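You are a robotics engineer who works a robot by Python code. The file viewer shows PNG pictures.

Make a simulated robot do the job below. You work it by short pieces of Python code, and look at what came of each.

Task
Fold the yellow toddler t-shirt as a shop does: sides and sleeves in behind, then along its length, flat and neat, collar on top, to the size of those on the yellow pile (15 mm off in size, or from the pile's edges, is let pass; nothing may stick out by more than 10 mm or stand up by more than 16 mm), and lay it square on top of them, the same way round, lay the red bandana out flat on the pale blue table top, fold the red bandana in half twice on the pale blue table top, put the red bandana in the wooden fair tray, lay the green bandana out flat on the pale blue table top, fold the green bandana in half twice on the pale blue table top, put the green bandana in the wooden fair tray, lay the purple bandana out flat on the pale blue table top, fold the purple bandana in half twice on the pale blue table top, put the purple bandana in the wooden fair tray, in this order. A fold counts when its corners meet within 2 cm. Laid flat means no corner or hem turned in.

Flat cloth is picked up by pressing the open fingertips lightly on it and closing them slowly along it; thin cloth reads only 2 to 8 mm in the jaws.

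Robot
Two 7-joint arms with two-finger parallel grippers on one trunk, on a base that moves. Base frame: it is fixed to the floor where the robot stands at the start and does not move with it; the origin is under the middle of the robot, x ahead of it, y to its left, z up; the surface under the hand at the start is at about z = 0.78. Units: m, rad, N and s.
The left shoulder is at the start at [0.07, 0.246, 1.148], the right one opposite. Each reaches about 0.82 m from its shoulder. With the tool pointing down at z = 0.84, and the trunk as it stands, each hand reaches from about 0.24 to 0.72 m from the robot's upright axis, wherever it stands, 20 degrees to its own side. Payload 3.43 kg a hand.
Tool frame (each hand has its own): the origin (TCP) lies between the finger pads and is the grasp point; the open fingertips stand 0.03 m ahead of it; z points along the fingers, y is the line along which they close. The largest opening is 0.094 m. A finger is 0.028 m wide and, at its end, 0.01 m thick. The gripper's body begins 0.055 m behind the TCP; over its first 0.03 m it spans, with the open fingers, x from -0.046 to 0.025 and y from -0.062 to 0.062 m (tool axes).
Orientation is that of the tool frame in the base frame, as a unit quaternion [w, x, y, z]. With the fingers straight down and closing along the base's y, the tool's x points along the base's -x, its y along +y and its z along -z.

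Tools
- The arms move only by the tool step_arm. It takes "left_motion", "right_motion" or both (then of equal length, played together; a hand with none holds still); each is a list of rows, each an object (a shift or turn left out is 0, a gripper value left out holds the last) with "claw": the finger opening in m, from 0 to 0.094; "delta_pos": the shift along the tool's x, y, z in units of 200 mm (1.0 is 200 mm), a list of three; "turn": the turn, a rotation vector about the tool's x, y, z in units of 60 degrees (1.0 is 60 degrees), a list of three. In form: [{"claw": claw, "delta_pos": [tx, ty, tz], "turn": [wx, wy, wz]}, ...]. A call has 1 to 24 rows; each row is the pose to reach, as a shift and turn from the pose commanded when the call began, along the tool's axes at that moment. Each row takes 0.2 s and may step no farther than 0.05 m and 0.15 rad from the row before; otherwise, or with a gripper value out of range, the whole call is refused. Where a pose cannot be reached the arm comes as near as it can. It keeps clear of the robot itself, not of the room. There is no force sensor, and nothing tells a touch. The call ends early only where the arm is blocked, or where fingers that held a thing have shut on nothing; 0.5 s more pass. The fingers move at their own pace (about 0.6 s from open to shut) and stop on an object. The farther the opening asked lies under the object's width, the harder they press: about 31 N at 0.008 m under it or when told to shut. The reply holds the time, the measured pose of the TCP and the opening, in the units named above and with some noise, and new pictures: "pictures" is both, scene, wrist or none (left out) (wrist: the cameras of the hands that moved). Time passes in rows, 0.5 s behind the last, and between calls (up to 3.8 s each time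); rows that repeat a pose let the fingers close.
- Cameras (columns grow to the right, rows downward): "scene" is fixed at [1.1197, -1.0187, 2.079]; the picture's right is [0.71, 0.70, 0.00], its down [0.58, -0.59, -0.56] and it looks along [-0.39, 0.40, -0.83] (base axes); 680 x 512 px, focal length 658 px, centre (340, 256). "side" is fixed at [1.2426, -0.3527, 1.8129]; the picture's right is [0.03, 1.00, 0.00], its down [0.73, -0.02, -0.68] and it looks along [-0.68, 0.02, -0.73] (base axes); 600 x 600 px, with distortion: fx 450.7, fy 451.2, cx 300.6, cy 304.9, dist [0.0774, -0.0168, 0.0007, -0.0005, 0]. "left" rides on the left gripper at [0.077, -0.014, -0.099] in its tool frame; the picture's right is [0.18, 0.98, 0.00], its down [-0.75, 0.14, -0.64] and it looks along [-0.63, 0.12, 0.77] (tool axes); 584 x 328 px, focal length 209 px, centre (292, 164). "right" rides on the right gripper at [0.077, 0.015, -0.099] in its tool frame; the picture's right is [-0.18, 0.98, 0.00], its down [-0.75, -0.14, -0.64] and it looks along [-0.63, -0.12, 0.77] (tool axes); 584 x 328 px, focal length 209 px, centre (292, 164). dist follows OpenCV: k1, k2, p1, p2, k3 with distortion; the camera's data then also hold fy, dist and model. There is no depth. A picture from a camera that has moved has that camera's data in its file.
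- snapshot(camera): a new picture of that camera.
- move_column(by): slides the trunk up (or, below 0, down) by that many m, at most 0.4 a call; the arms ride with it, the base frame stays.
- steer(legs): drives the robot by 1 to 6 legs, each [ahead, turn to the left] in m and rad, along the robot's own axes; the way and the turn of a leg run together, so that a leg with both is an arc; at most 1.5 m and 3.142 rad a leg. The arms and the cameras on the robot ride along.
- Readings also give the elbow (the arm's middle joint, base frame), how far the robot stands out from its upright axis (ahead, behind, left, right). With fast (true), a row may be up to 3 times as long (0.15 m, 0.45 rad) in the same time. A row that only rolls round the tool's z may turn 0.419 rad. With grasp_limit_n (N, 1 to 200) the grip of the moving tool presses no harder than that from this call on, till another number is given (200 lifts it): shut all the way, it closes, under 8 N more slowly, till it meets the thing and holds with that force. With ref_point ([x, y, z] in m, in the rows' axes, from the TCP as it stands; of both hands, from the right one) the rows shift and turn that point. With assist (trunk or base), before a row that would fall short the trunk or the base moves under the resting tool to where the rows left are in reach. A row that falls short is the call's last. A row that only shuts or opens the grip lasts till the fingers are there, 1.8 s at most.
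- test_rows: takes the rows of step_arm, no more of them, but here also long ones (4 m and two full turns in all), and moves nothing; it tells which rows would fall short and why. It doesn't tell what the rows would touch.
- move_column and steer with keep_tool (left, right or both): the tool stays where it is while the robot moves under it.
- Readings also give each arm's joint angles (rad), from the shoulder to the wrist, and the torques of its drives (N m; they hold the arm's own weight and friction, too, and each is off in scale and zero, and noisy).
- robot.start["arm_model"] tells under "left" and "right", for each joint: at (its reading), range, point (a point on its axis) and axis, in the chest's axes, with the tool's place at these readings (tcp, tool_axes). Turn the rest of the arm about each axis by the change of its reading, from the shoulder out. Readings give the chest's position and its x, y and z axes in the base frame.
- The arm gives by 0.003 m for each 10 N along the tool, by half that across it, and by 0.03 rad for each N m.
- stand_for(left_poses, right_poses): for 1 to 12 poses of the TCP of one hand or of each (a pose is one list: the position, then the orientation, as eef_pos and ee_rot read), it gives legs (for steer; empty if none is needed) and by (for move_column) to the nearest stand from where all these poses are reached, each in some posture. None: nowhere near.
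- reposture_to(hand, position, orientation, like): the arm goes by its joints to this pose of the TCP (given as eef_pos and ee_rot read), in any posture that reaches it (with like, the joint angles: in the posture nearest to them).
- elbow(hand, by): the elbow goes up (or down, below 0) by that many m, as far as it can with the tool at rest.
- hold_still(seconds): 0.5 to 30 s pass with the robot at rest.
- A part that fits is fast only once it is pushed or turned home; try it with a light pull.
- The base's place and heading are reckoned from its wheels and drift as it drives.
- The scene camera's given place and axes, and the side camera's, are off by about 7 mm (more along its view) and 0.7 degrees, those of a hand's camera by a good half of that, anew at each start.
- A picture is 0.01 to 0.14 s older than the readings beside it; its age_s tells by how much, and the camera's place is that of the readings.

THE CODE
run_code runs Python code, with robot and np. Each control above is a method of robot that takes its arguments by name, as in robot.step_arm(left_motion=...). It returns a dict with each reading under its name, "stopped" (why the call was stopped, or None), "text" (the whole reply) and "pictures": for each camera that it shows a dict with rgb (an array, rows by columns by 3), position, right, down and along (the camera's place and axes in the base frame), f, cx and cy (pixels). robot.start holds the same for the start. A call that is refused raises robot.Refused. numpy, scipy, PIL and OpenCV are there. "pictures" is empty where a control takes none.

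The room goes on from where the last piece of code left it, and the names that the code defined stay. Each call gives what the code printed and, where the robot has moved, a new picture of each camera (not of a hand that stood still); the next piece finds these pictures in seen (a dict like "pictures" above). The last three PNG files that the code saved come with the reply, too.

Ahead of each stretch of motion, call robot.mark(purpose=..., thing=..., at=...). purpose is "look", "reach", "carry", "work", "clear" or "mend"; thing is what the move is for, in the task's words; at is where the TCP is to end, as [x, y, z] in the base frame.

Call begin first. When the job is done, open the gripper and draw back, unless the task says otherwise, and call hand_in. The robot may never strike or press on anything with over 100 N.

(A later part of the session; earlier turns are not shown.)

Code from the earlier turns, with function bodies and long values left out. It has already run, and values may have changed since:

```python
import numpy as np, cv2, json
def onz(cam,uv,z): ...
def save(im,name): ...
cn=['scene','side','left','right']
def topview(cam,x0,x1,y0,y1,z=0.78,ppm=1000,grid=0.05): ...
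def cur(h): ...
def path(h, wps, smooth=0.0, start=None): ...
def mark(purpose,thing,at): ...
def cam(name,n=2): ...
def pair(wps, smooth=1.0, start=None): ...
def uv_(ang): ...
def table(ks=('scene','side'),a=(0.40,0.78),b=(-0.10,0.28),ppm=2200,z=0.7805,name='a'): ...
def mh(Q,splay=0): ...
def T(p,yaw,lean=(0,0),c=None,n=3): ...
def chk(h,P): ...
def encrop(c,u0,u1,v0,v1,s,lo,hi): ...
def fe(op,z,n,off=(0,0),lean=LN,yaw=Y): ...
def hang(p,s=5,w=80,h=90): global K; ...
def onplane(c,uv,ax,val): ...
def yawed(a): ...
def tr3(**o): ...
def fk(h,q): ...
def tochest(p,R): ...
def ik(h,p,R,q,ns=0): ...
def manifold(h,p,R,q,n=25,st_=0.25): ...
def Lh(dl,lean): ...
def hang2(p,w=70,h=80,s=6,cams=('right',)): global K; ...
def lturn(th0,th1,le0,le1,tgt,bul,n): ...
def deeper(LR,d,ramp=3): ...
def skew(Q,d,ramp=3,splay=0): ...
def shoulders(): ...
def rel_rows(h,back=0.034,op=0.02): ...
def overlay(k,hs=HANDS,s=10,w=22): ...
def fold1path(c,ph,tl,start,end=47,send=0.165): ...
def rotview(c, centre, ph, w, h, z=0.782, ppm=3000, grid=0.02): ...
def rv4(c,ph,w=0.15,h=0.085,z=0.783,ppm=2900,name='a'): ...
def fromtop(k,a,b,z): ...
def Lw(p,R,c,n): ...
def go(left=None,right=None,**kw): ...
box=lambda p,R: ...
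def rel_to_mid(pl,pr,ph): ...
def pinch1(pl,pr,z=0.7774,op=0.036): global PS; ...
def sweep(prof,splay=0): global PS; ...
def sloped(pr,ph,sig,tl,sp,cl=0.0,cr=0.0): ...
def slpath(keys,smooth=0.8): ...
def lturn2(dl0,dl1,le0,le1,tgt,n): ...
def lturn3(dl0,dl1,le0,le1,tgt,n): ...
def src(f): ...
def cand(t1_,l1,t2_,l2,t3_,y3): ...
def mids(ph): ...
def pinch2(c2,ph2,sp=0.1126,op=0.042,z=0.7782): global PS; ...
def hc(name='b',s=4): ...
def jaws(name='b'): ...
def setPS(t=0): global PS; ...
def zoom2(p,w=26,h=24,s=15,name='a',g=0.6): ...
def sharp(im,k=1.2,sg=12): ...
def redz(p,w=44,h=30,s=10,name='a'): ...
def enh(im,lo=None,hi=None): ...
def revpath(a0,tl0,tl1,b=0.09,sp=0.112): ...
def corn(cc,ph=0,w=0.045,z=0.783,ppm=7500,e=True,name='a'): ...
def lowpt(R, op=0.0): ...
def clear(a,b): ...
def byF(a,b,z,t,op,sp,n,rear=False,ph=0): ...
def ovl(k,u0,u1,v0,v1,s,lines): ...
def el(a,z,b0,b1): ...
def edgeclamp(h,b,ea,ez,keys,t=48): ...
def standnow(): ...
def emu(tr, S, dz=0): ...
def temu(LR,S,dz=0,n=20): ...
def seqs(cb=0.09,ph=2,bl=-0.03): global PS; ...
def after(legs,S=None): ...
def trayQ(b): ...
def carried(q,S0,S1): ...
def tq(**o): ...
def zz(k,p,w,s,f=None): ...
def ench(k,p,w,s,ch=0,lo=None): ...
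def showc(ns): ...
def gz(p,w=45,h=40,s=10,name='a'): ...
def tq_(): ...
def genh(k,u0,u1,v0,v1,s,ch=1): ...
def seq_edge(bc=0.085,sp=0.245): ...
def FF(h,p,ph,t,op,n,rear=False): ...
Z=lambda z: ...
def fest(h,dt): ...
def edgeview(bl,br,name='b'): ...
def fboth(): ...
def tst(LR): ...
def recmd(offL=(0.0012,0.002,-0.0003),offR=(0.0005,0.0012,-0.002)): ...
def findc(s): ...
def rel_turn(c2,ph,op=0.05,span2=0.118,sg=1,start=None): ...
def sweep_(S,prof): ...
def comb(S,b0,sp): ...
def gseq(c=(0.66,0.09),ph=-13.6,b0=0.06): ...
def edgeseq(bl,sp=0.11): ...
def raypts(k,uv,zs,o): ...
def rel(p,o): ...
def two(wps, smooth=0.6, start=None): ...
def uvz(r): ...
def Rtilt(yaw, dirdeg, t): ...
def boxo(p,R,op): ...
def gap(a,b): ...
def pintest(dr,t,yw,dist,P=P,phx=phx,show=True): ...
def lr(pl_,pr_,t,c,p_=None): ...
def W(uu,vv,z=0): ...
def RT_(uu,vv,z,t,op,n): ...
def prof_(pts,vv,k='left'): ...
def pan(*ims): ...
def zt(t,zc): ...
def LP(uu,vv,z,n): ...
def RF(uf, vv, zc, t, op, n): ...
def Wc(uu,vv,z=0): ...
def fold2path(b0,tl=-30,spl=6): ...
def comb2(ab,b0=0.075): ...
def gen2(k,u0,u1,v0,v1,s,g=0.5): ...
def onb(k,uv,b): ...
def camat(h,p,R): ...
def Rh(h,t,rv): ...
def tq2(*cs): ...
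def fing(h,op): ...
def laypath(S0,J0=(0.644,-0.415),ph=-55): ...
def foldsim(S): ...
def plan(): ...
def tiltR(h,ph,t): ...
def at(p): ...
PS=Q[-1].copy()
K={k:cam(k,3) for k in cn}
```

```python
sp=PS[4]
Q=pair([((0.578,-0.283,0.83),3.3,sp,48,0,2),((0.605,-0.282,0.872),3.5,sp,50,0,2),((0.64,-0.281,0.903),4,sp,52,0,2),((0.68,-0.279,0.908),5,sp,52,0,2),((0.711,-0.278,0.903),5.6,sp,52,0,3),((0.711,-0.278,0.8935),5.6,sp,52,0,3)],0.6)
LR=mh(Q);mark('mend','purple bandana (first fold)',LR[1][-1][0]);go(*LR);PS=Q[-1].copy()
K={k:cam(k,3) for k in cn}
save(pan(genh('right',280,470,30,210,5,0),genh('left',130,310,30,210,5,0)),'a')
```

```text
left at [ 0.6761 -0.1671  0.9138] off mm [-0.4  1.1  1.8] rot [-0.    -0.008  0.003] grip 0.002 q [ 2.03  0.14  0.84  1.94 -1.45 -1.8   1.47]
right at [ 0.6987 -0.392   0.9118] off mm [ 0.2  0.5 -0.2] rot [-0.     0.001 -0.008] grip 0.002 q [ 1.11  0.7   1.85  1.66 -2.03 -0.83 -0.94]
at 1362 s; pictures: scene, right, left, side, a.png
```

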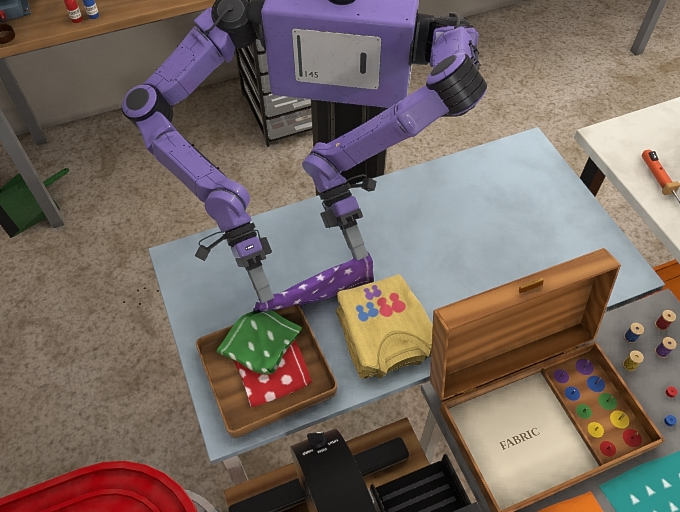

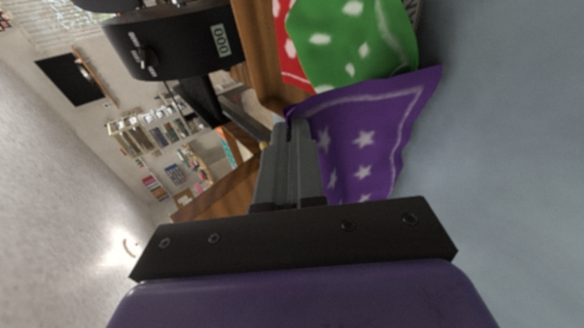

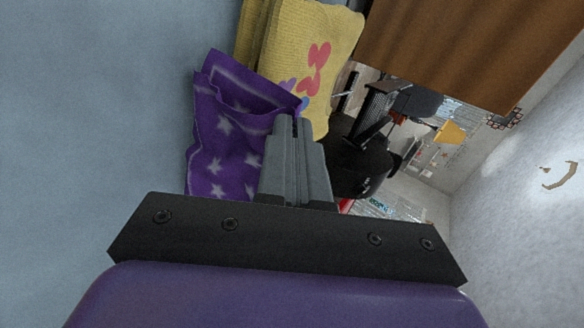

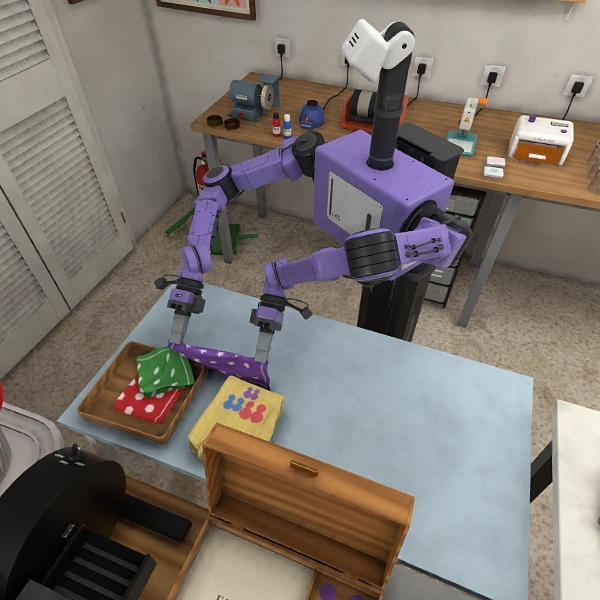

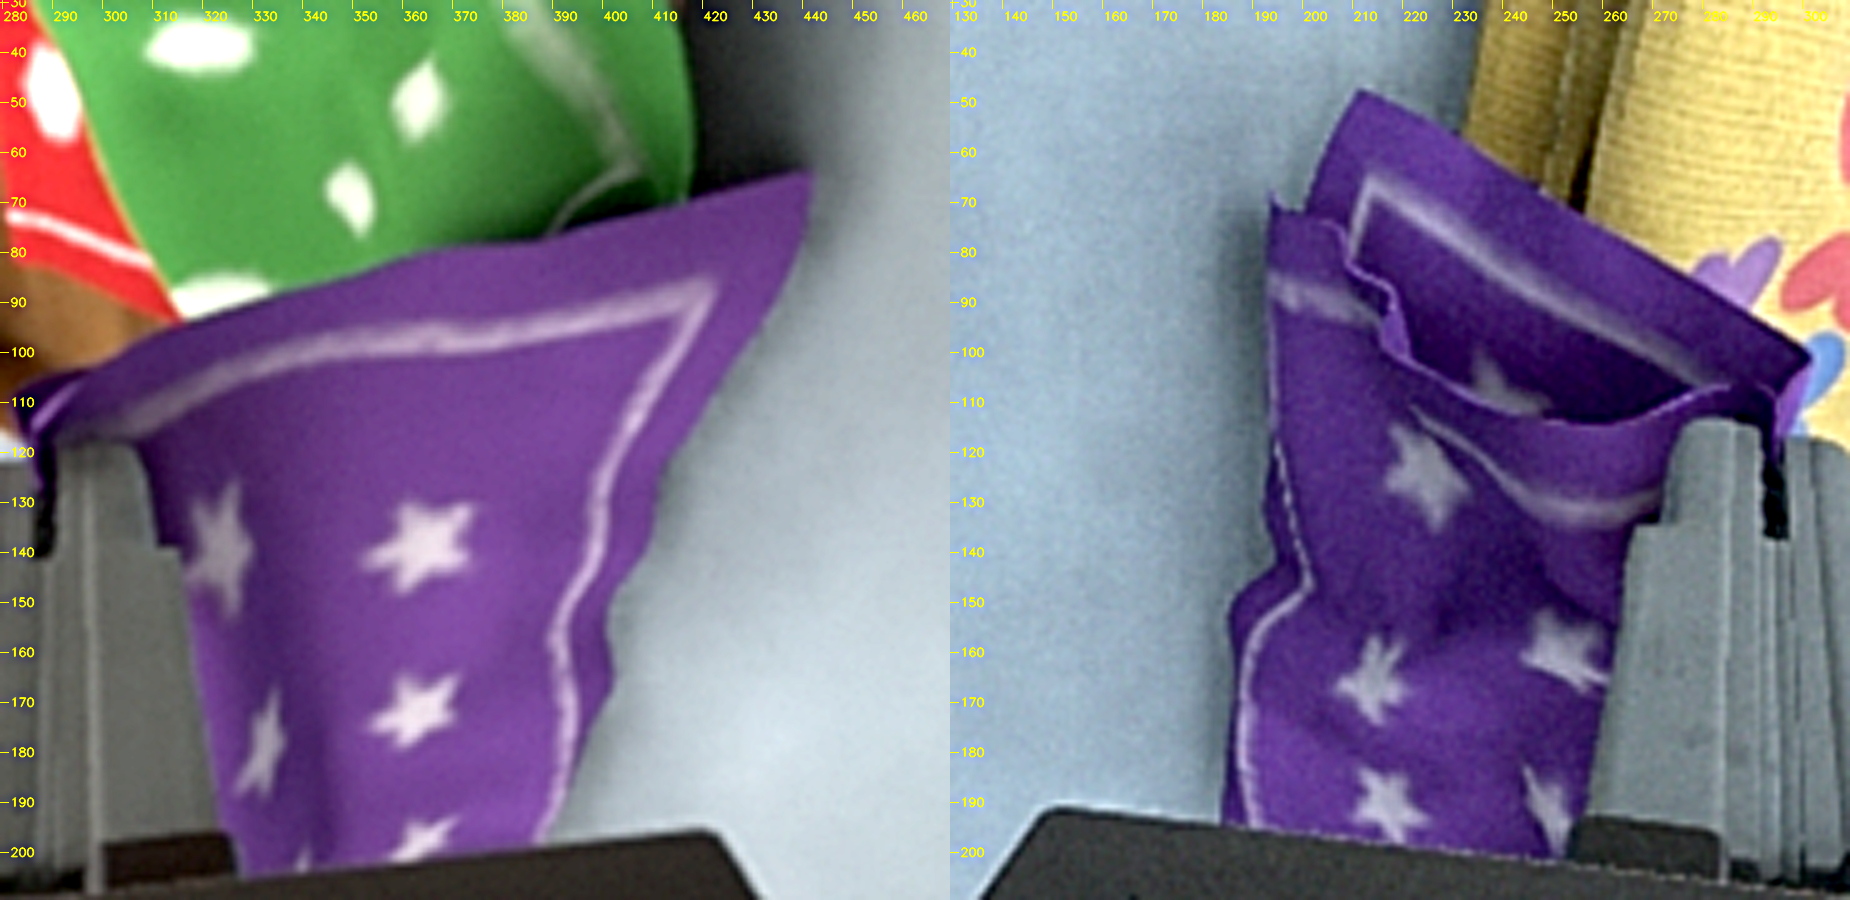

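```python
print('Pd',onz(K['right'],np.array([442,63.5]),0.783).round(4),'Pc',onz(K['left'],np.array([194,68]),0.782).round(4))
sp=PS[4]
Q=pair([((0.684,-0.279,0.893),5,sp,52,0,2),((0.66,-0.28,0.884),4.5,sp,52,0,1),((0.633,-0.282,0.862),4,sp,51,0,2),((0.607,-0.284,0.835),3.5,sp,49.5,0,2),((0.588,-0.286,0.812),3,sp,48,0,2),((0.578,-0.287,0.801),3,sp,47,0,2)],0.4)
LR=mh(Q);mark('work','purple bandana (first fold)',LR[1][-1][0]);go(*LR);PS=Q[-1].copy()
K={k:cam(k,3) for k in cn}
save(pan(genh('right',190,330,55,160,7,0),genh('left',260,380,55,160,7,0)),'a')
table(ks=('scene','side'),a=(0.50,0.74),b=(-0.46,-0.12),ppm=2500,name='b')
```

```text
Pd [ 0.6796 -0.4141  0.783 ] Pc [ 0.7014 -0.1556  0.782 ]
left at [ 0.5502 -0.1755  0.8231] off mm [0.  0.1 1.6] rot [-0.    -0.007  0.009] grip 0.002 q [ 1.83 -0.17  0.84  1.92 -1.38 -1.83  1.77]
right at [ 0.5622 -0.4003  0.821 ] off mm [ 0.2  0.4 -0.5] rot [ 0.    -0.004  0.   ] grip 0.002 q [ 0.86  1.05  1.8   2.   -2.33 -0.72 -0.75]
at 1364 s; pictures: scene, right, left, side, a.png, b.png
```

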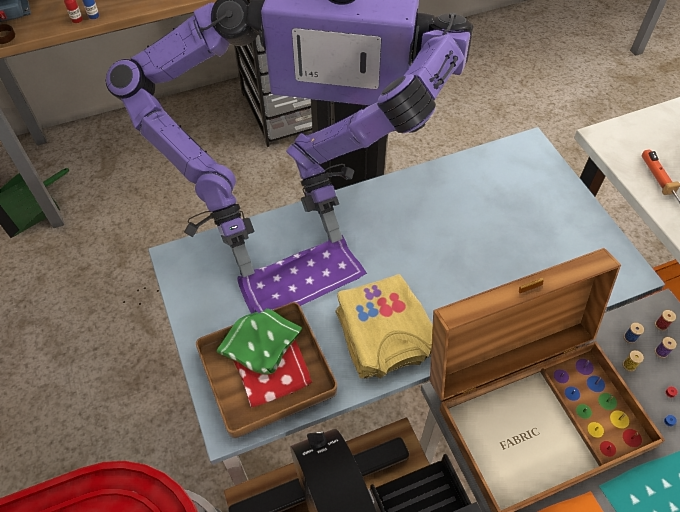

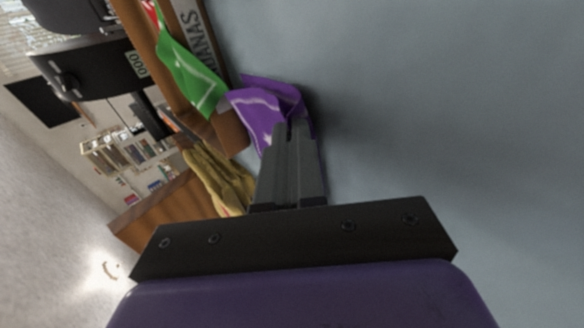

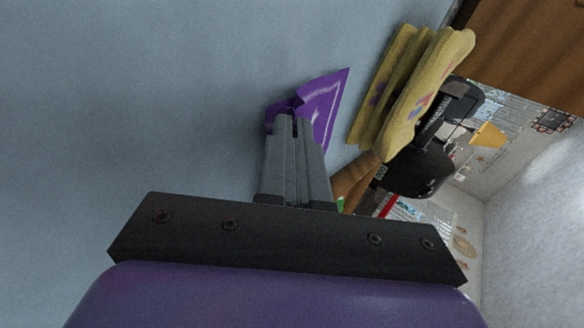

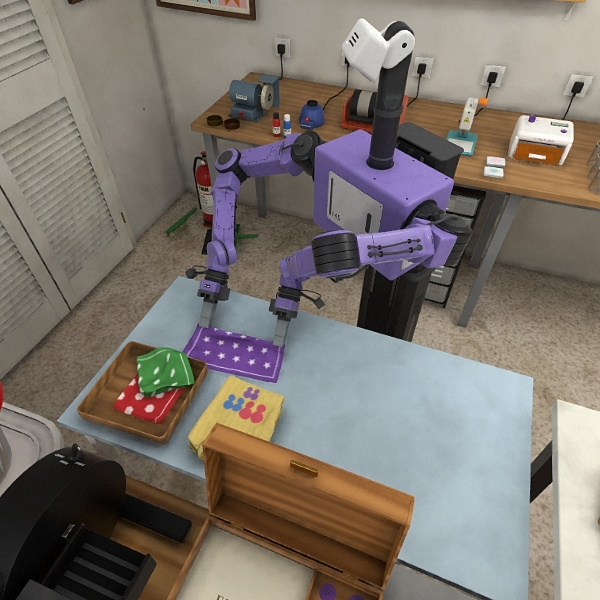

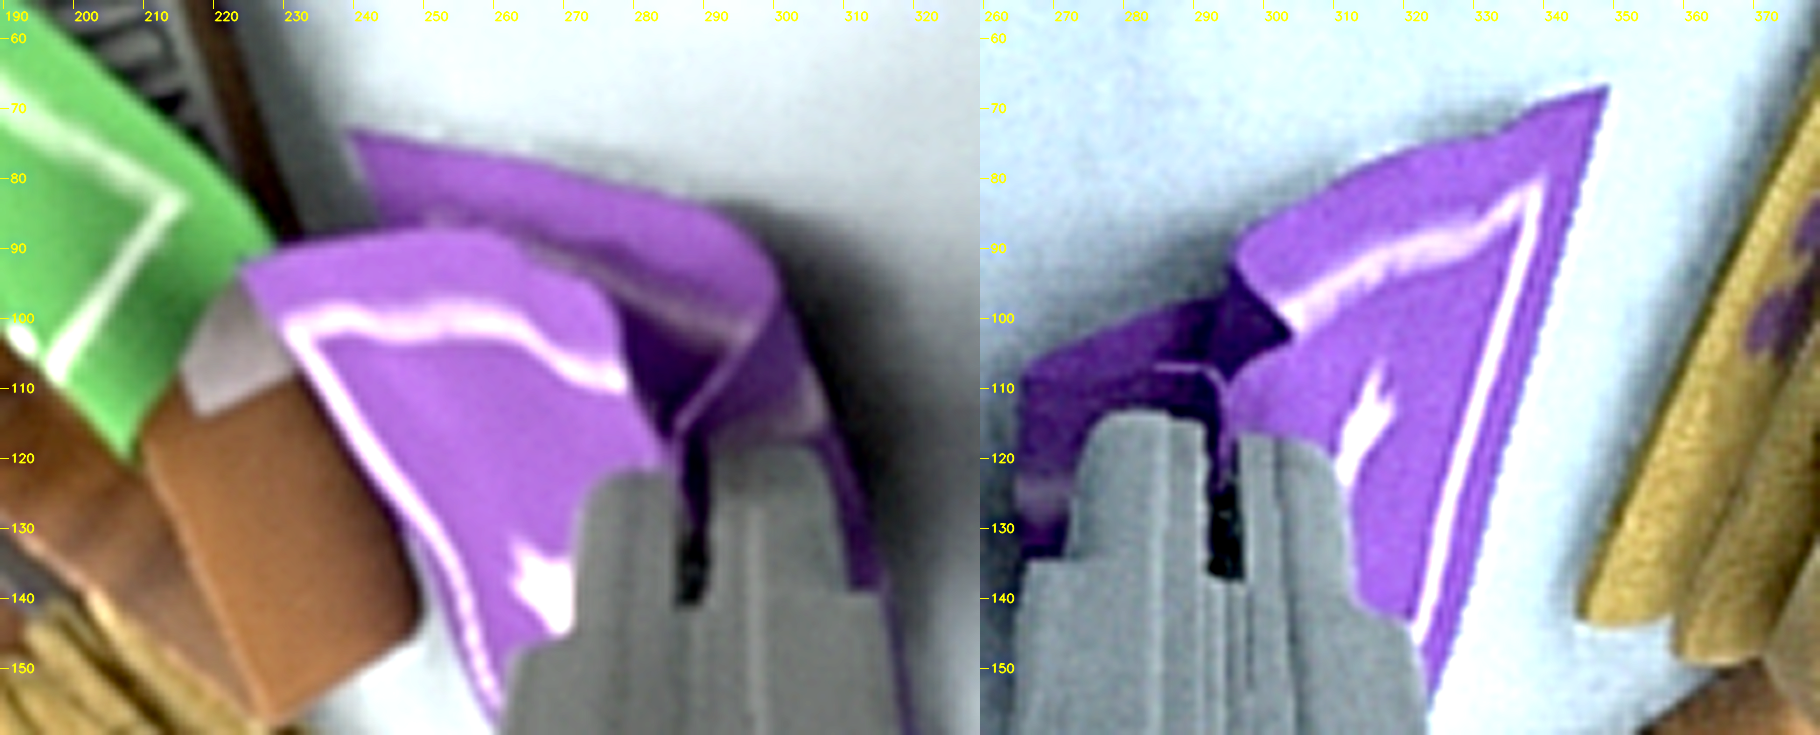

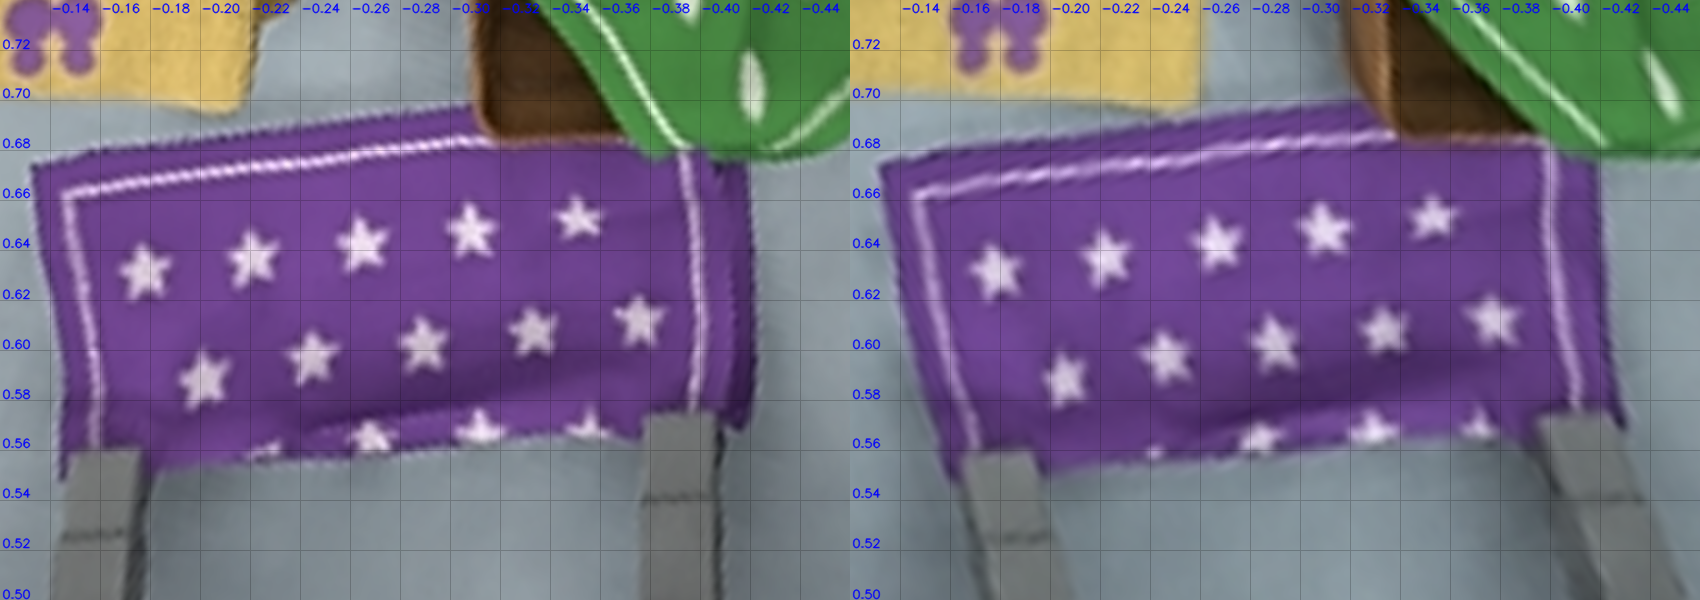

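```python
print('Pd',onz(K['right'],np.array([239.5,73.3]),0.7812).round(4),'Pb',onz(K['left'],np.array([350,67]),0.782).round(4))
for z in(0.785,0.79,0.795):print(z,'Pa',onz(K['right'],np.array([224.5,93.5]),z).round(4),'J',onz(K['right'],np.array([229.5,89.5]),z).round(4))
gz(np.array([0.66,-0.41,0.79]),w=30,h=30,s=14,name='c')
save(gen2('left',250,360,55,140,10,0.55),'a')
```

```text
Pd [ 0.6718 -0.4235  0.7812] Pb [ 0.6719 -0.1357  0.782 ]
0.785 Pa [ 0.7152 -0.3958  0.785 ] J [ 0.6978 -0.404   0.785 ]
0.79 Pa [ 0.7025 -0.4005  0.79  ] J [ 0.686  -0.4083  0.79  ]
0.795 Pa [ 0.6898 -0.4052  0.795 ] J [ 0.6743 -0.4125  0.795 ]
at 1364 s; pictures: c.png, a.png
```

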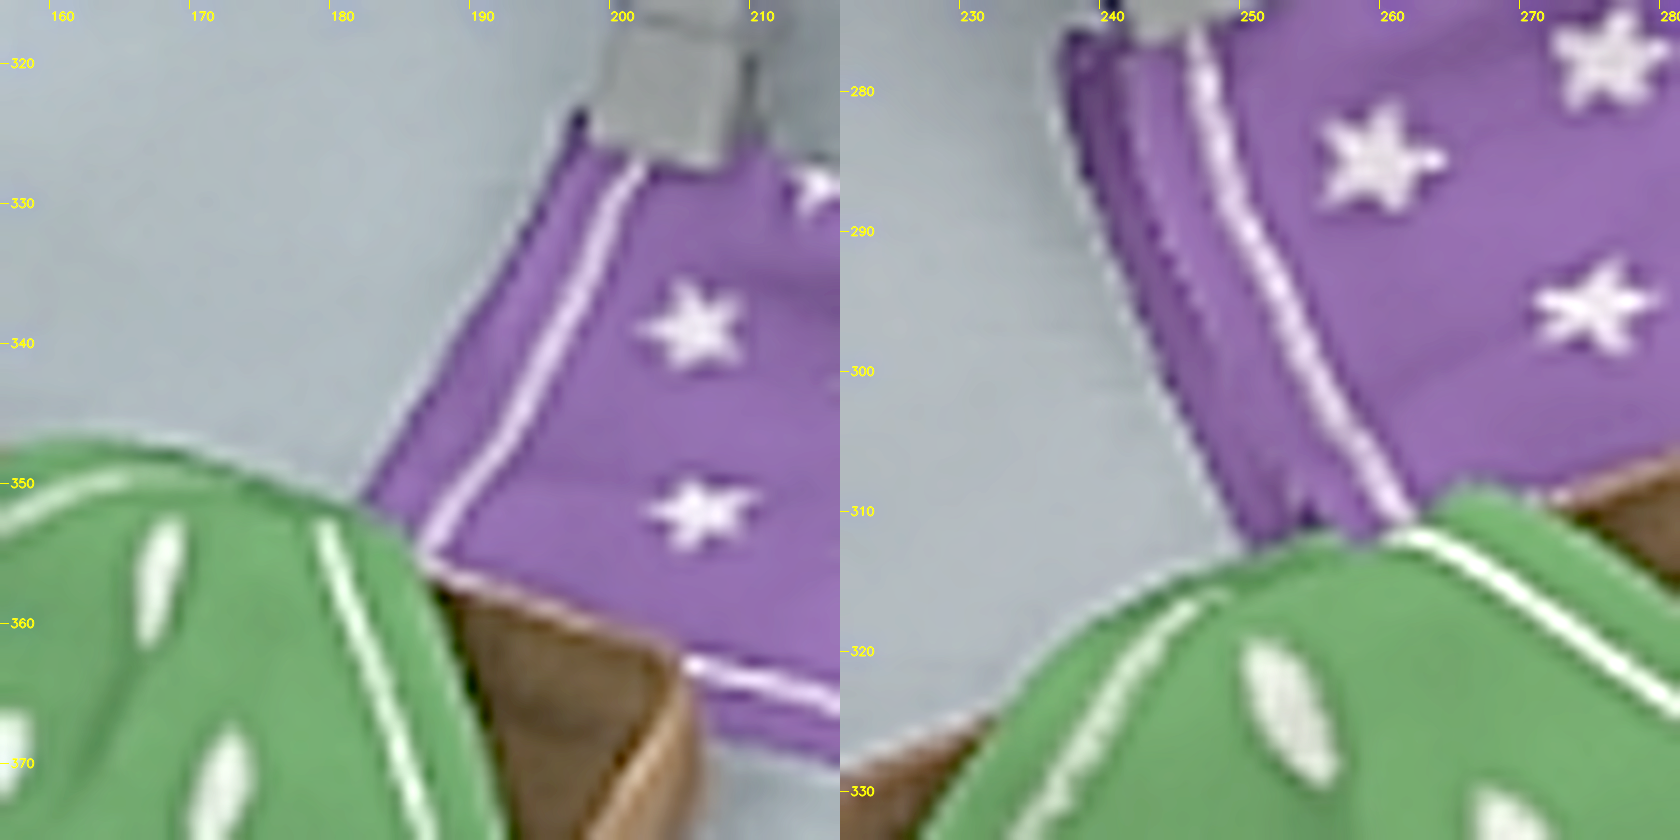

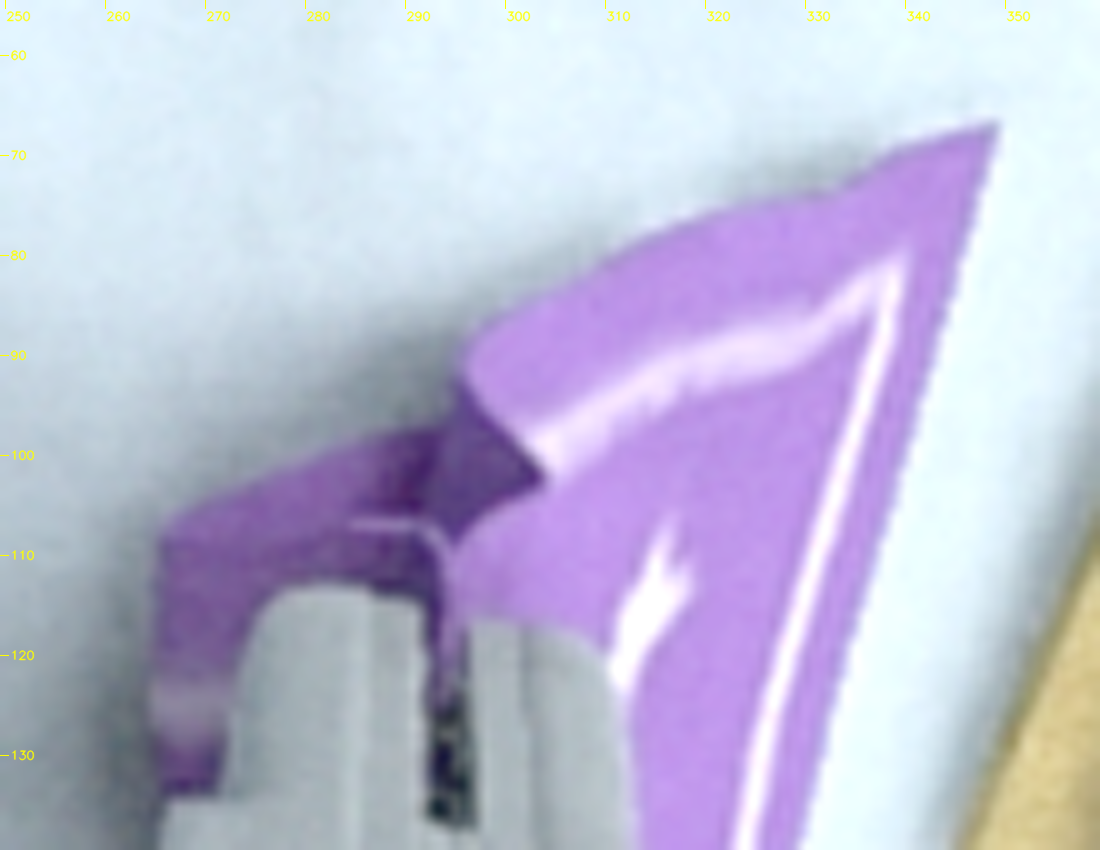

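```python
sp=PS[4];ph=5.0;u,v=uv_(ph)
c=np.array([0.569,-0.2855,0])
Q=pair([(c+Z(0.795),ph,sp,47,0,2),(c+Z(0.7965),ph,sp,47,0.02,3),(c-0.032*u+Z(0.803),ph,sp,46,0.02,3)],0)
LR=mh(Q);mark('clear','purple bandana',LR[1][-1][0]);go(*LR);PS=Q[-1].copy()
K={k:cam(k,4) for k in cn}
save(pan(genh('right',170,330,55,170,6,0),genh('left',250,400,55,170,6,0)),'a')
table(ks=('scene','side'),a=(0.50,0.74),b=(-0.46,-0.12),ppm=2500,name='b')
```

```text
left at [ 0.5057 -0.1782  0.8247] off mm [-0.1 -0.2  0.9] rot [ 0.001 -0.008  0.007] grip 0.02 q [ 1.78 -0.24  0.91  1.9  -1.26 -1.94  1.89]
right at [ 0.5257 -0.4016  0.8237] off mm [ 0.2  0.8 -0.1] rot [ 0.003 -0.003 -0.004] grip 0.02 q [ 0.83  1.17  1.8   2.1  -2.3  -0.68 -0.8 ]
at 1367 s; pictures: scene, right, left, side, a.png, b.png
```

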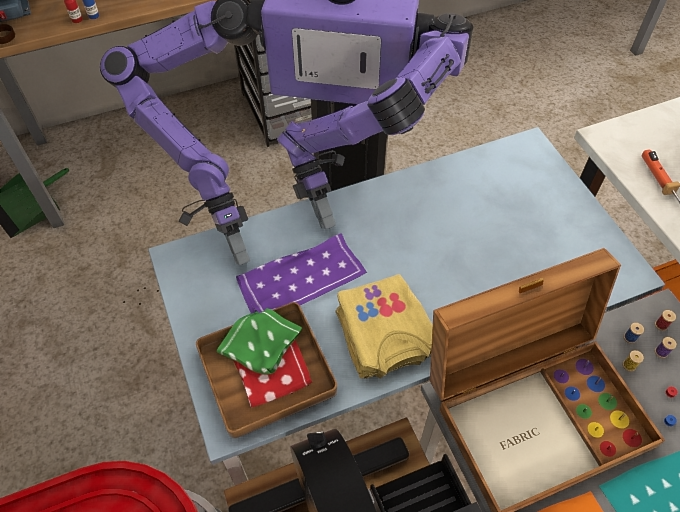

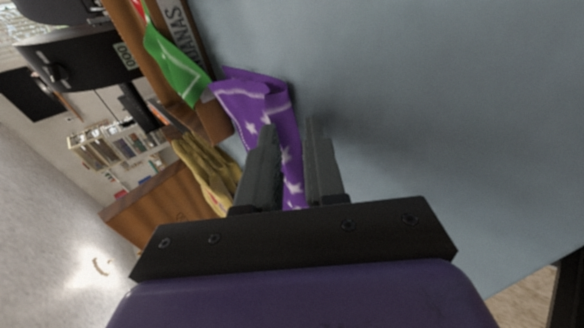

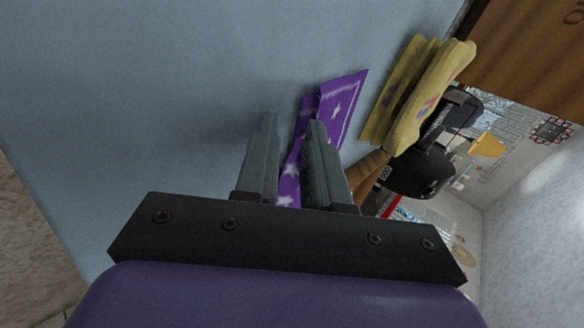

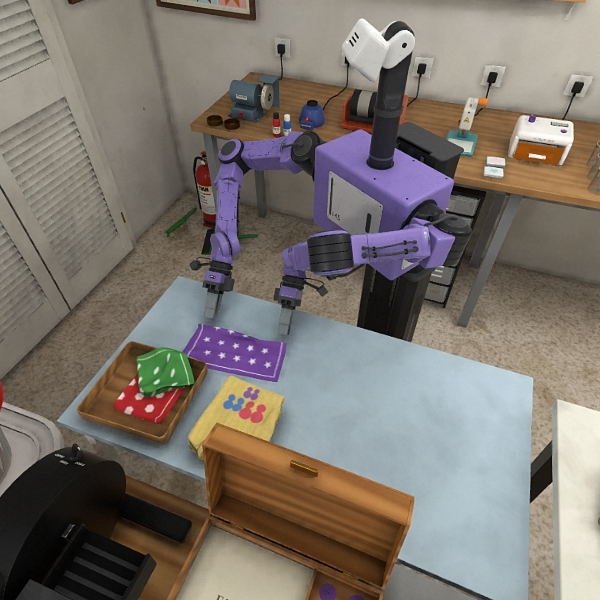

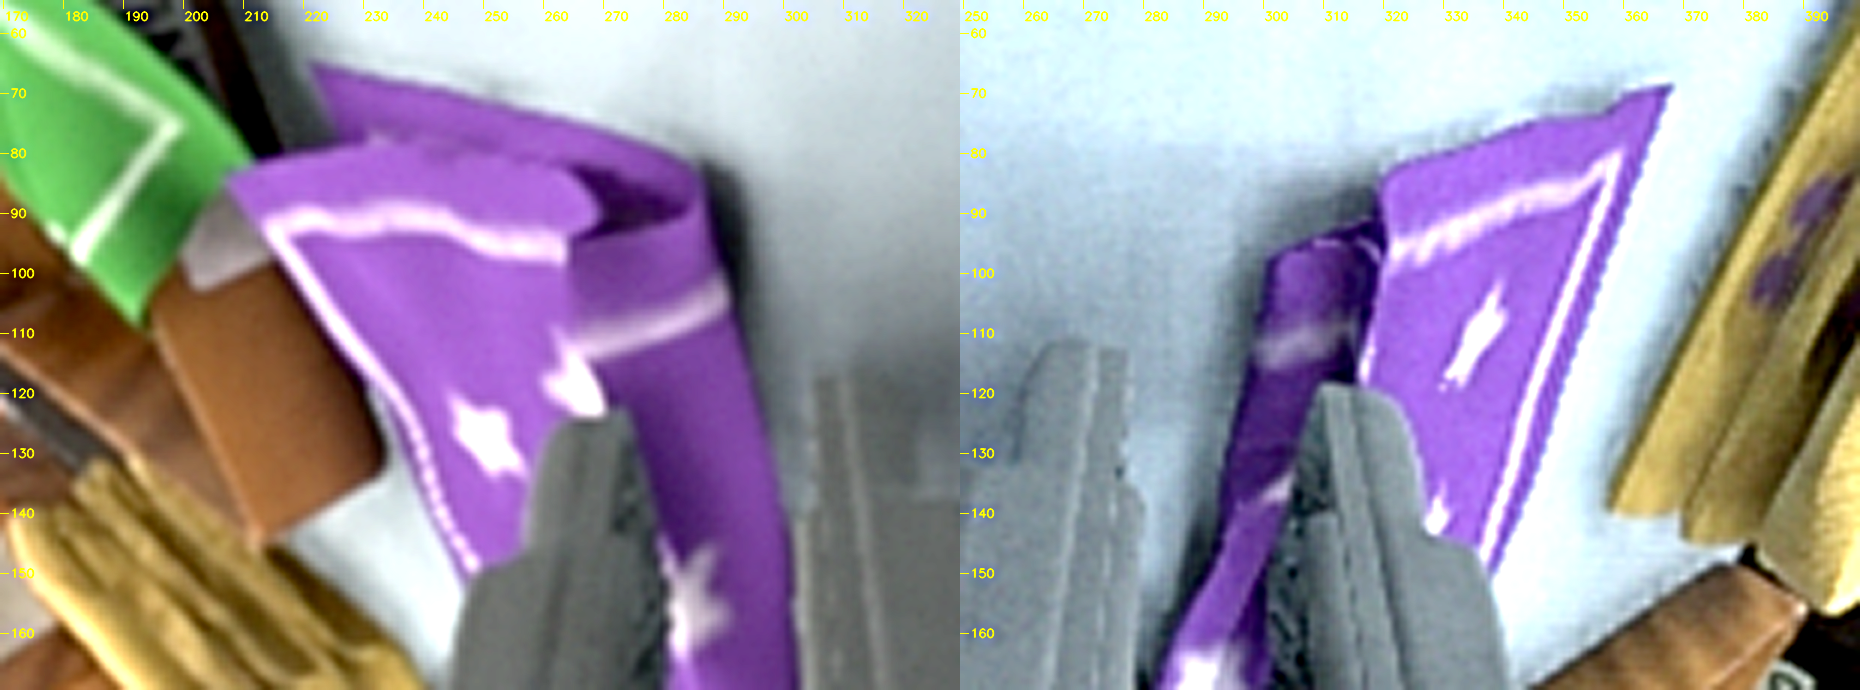

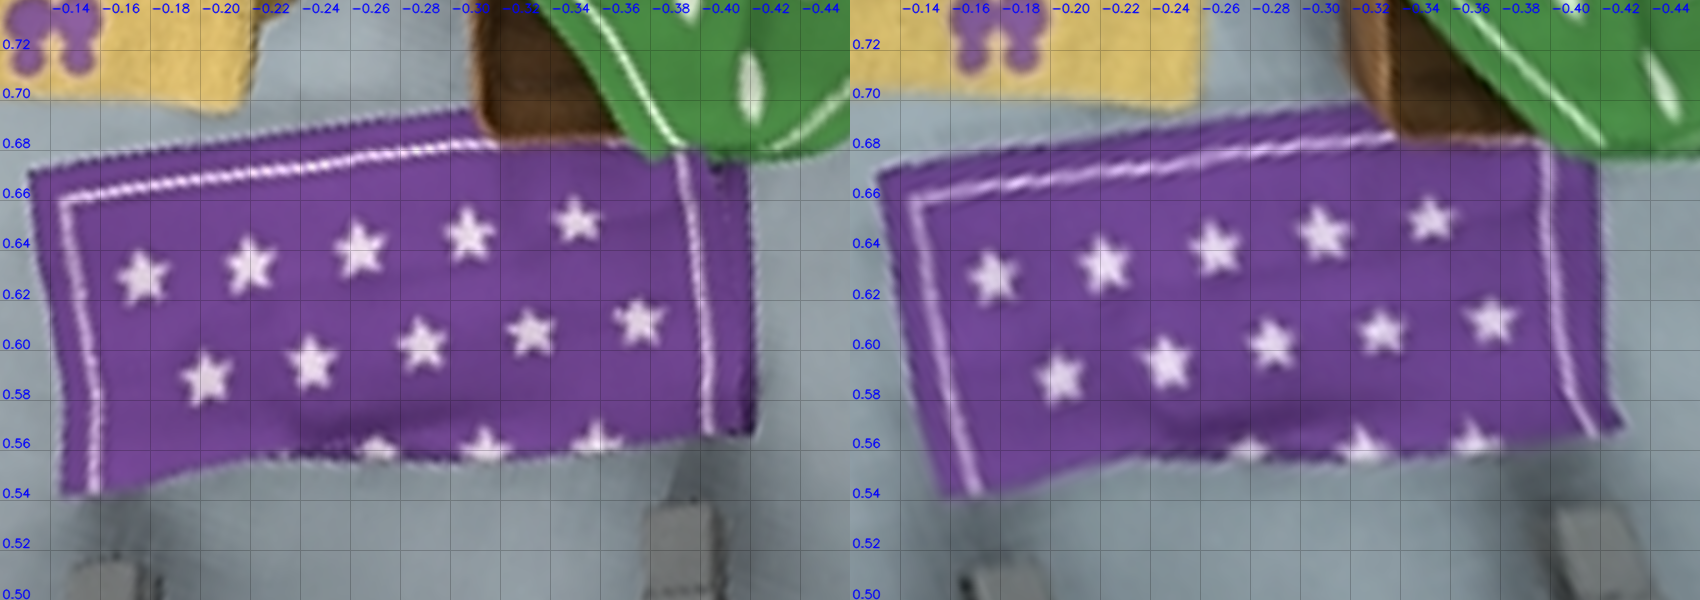

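```python
K={k:cam(k,14) for k in cn}
for uv in [(222,65),(245,70),(270,76),(283,80),(287,86)]: print('R bottom edge',onz(K['right'],np.array(uv,float),0.7812).round(4))
for uv in [(301,98),(304,95),(310,93),(318,91)]: print('L bottom edge',onz(K['left'],np.array(uv,float),0.7815).round(4))
for uv in [(368.5,68.5),(360,71),(357,73),(342,75),(331,80),(322,82)]: print('L top edge',onz(K['left'],np.array(uv,float),0.782).round(4))
def enh(k,a,b,ppm,z=0.782):
    im=topview(K[k],*a,*b,z,ppm,0).astype(float);g=im[...,0]+im[...,2];m=(im[...,1]<0.75*im[...,0])
    l,h=np.percentile(g[m],[2,98]);o=(np.clip((g-l)/(h-l),0,1)*255).astype(np.uint8);return np.dstack([o]*3)
save(np.vstack([np.hstack([enh(k,(0.52,0.72),(-0.45,-0.12),2700) for k in ks]) for ks in(('scene','side'),('left','right'))]),'a')
```

```text
R bottom edge [ 0.6673 -0.4243  0.7812]
R bottom edge [ 0.6242 -0.4262  0.7812]
R bottom edge [ 0.5882 -0.4273  0.7812]
R bottom edge [ 0.5727 -0.4271  0.7812]
R bottom edge [ 0.5691 -0.4233  0.7812]
L bottom edge [ 0.5607 -0.1611  0.7815]
L bottom edge [ 0.5636 -0.1588  0.7815]
L bottom edge [ 0.5714 -0.1575  0.7815]
L bottom edge [ 0.5827 -0.1563  0.7815]
L top edge [ 0.6692 -0.1345  0.782 ]
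L top edge [ 0.6501 -0.1376  0.782 ]
L top edge [ 0.6449 -0.1397  0.782 ]
L top edge [ 0.6144 -0.142   0.782 ]
L top edge [ 0.5974 -0.1466  0.782 ]
L top edge [ 0.5836 -0.1482  0.782 ]
at 1367 s; pictures: a.png
```

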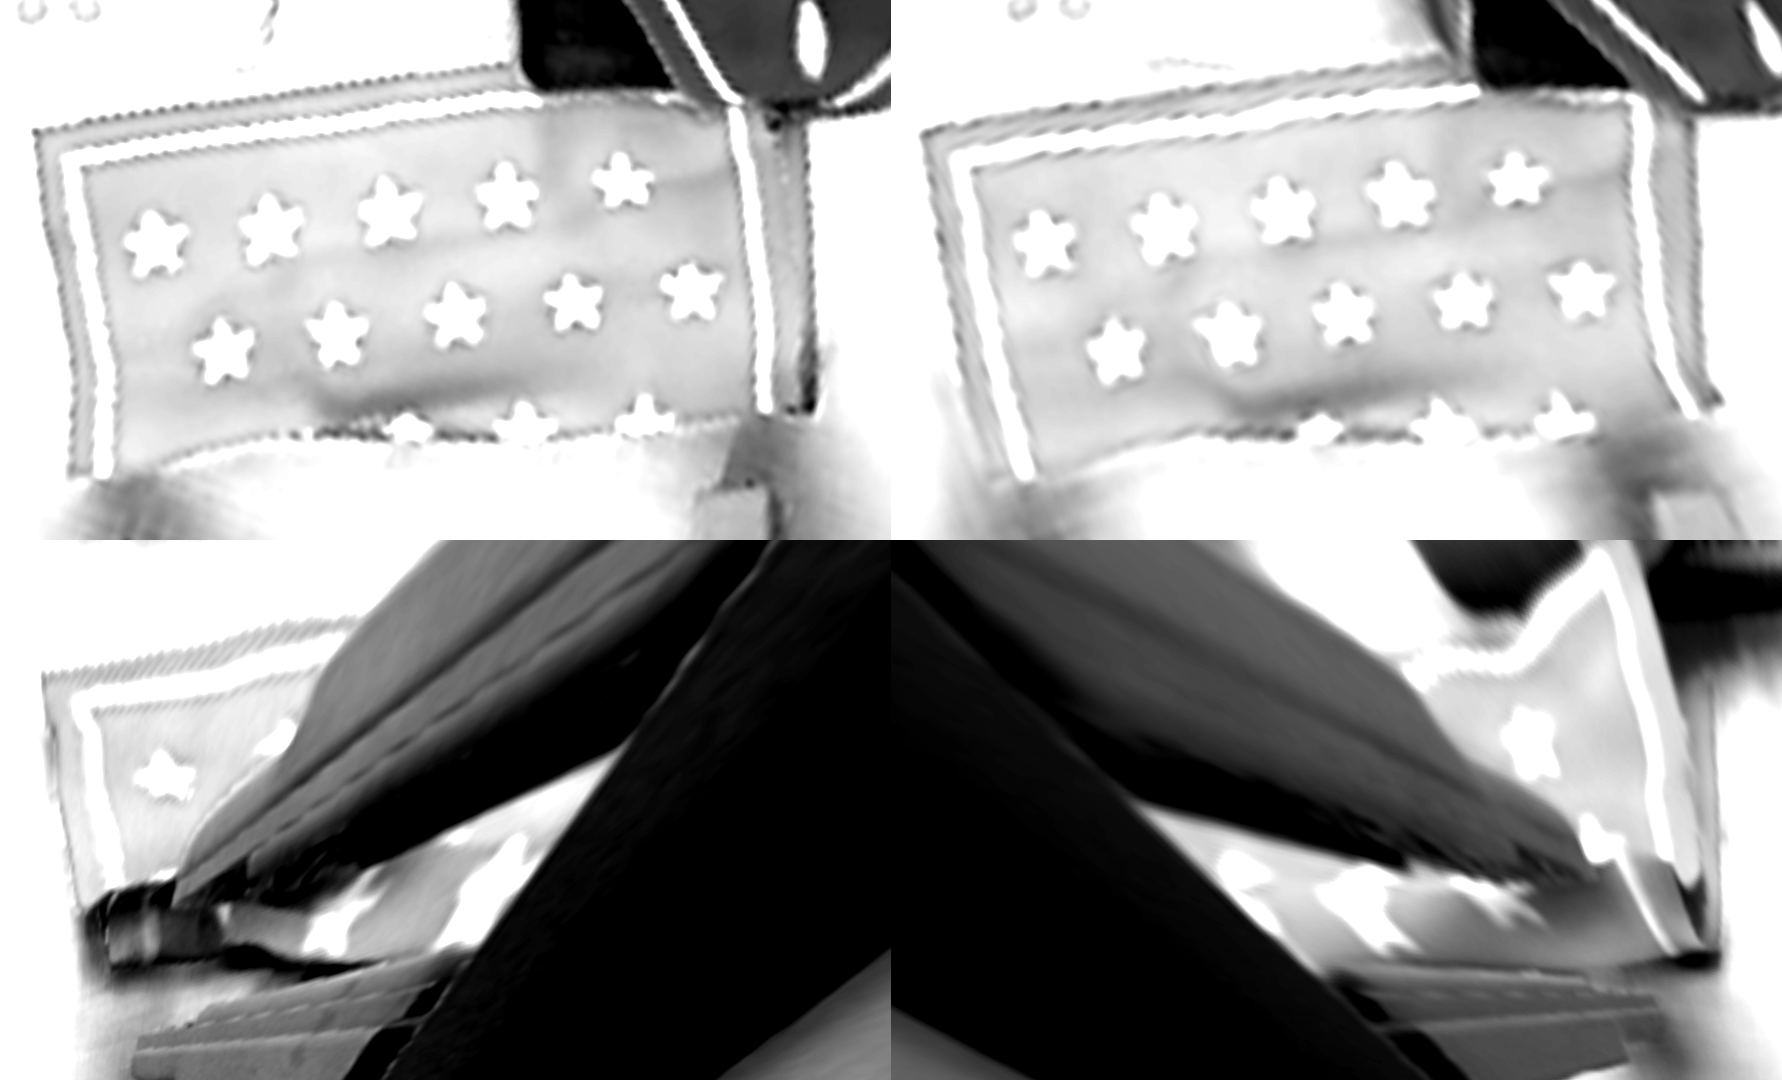

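```python
tl_=cur('left')[0]+0.03*cur('left')[1][:,2];tr_=cur('right')[0]+0.03*cur('right')[1][:,2]
Lp=path('left',[Lw(tl_+[0.0,-0.004,0.03],tiltR('left',5,34),0.012,2),Lw(np.array([0.61,-0.225,0.85]),tiltR('left',4,14),0,4),T((0.689,-0.268,0.825),-86,(0,0),0,4),T((0.691,-0.27,0.795),-86,(0,0),0,3)],0.7)
Rp=path('right',[Lw(tr_+[0.0,-0.002,0.03],tiltR('right',5,34),0.012,2),Lw(np.array([0.59,-0.42,0.85]),tiltR('right',3,14),0,4),T((0.645,-0.431,0.825),92,(0,0),0,4),T((0.649,-0.429,0.795),92,(0,0),0,3)],0.7)
print(tst((Lp,Rp)),[gap(a,b) for a,b in zip(Lp,Rp)][-3:],chk('left',Lp),chk('right',Rp))
mark('mend','purple bandana (first fold)',Rp[-1][0]);go(Lp,Rp)
K={k:cam(k,6) for k in cn}
save(pan(genh('right',170,440,55,210,4,0),genh('left',150,350,30,210,4,0)),'a')
table(ks=('left','right'),a=(0.52,0.74),b=(-0.46,-0.12),ppm=2600,name='b')
```

```text
every row is in reach [0.066, 0.065, 0.063] [0.026 0.105] [0.017 0.105]
left at [ 0.6912 -0.2682  0.827 ] off mm [0.2 1.8 2. ] rot [ 0.002 -0.008  0.007] grip 0.0 q [ 1.47  0.2   1.36  1.16 -1.12 -1.57  0.49]
right at [ 0.6492 -0.4285  0.8247] off mm [ 0.2  0.5 -0.3] rot [-0.001 -0.002 -0.002] grip 0.0 q [ 1.3   0.37  1.67  1.06 -1.26 -1.73 -0.92]
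at 1370 s; pictures: scene, right, left, side, a.png, b.png
```

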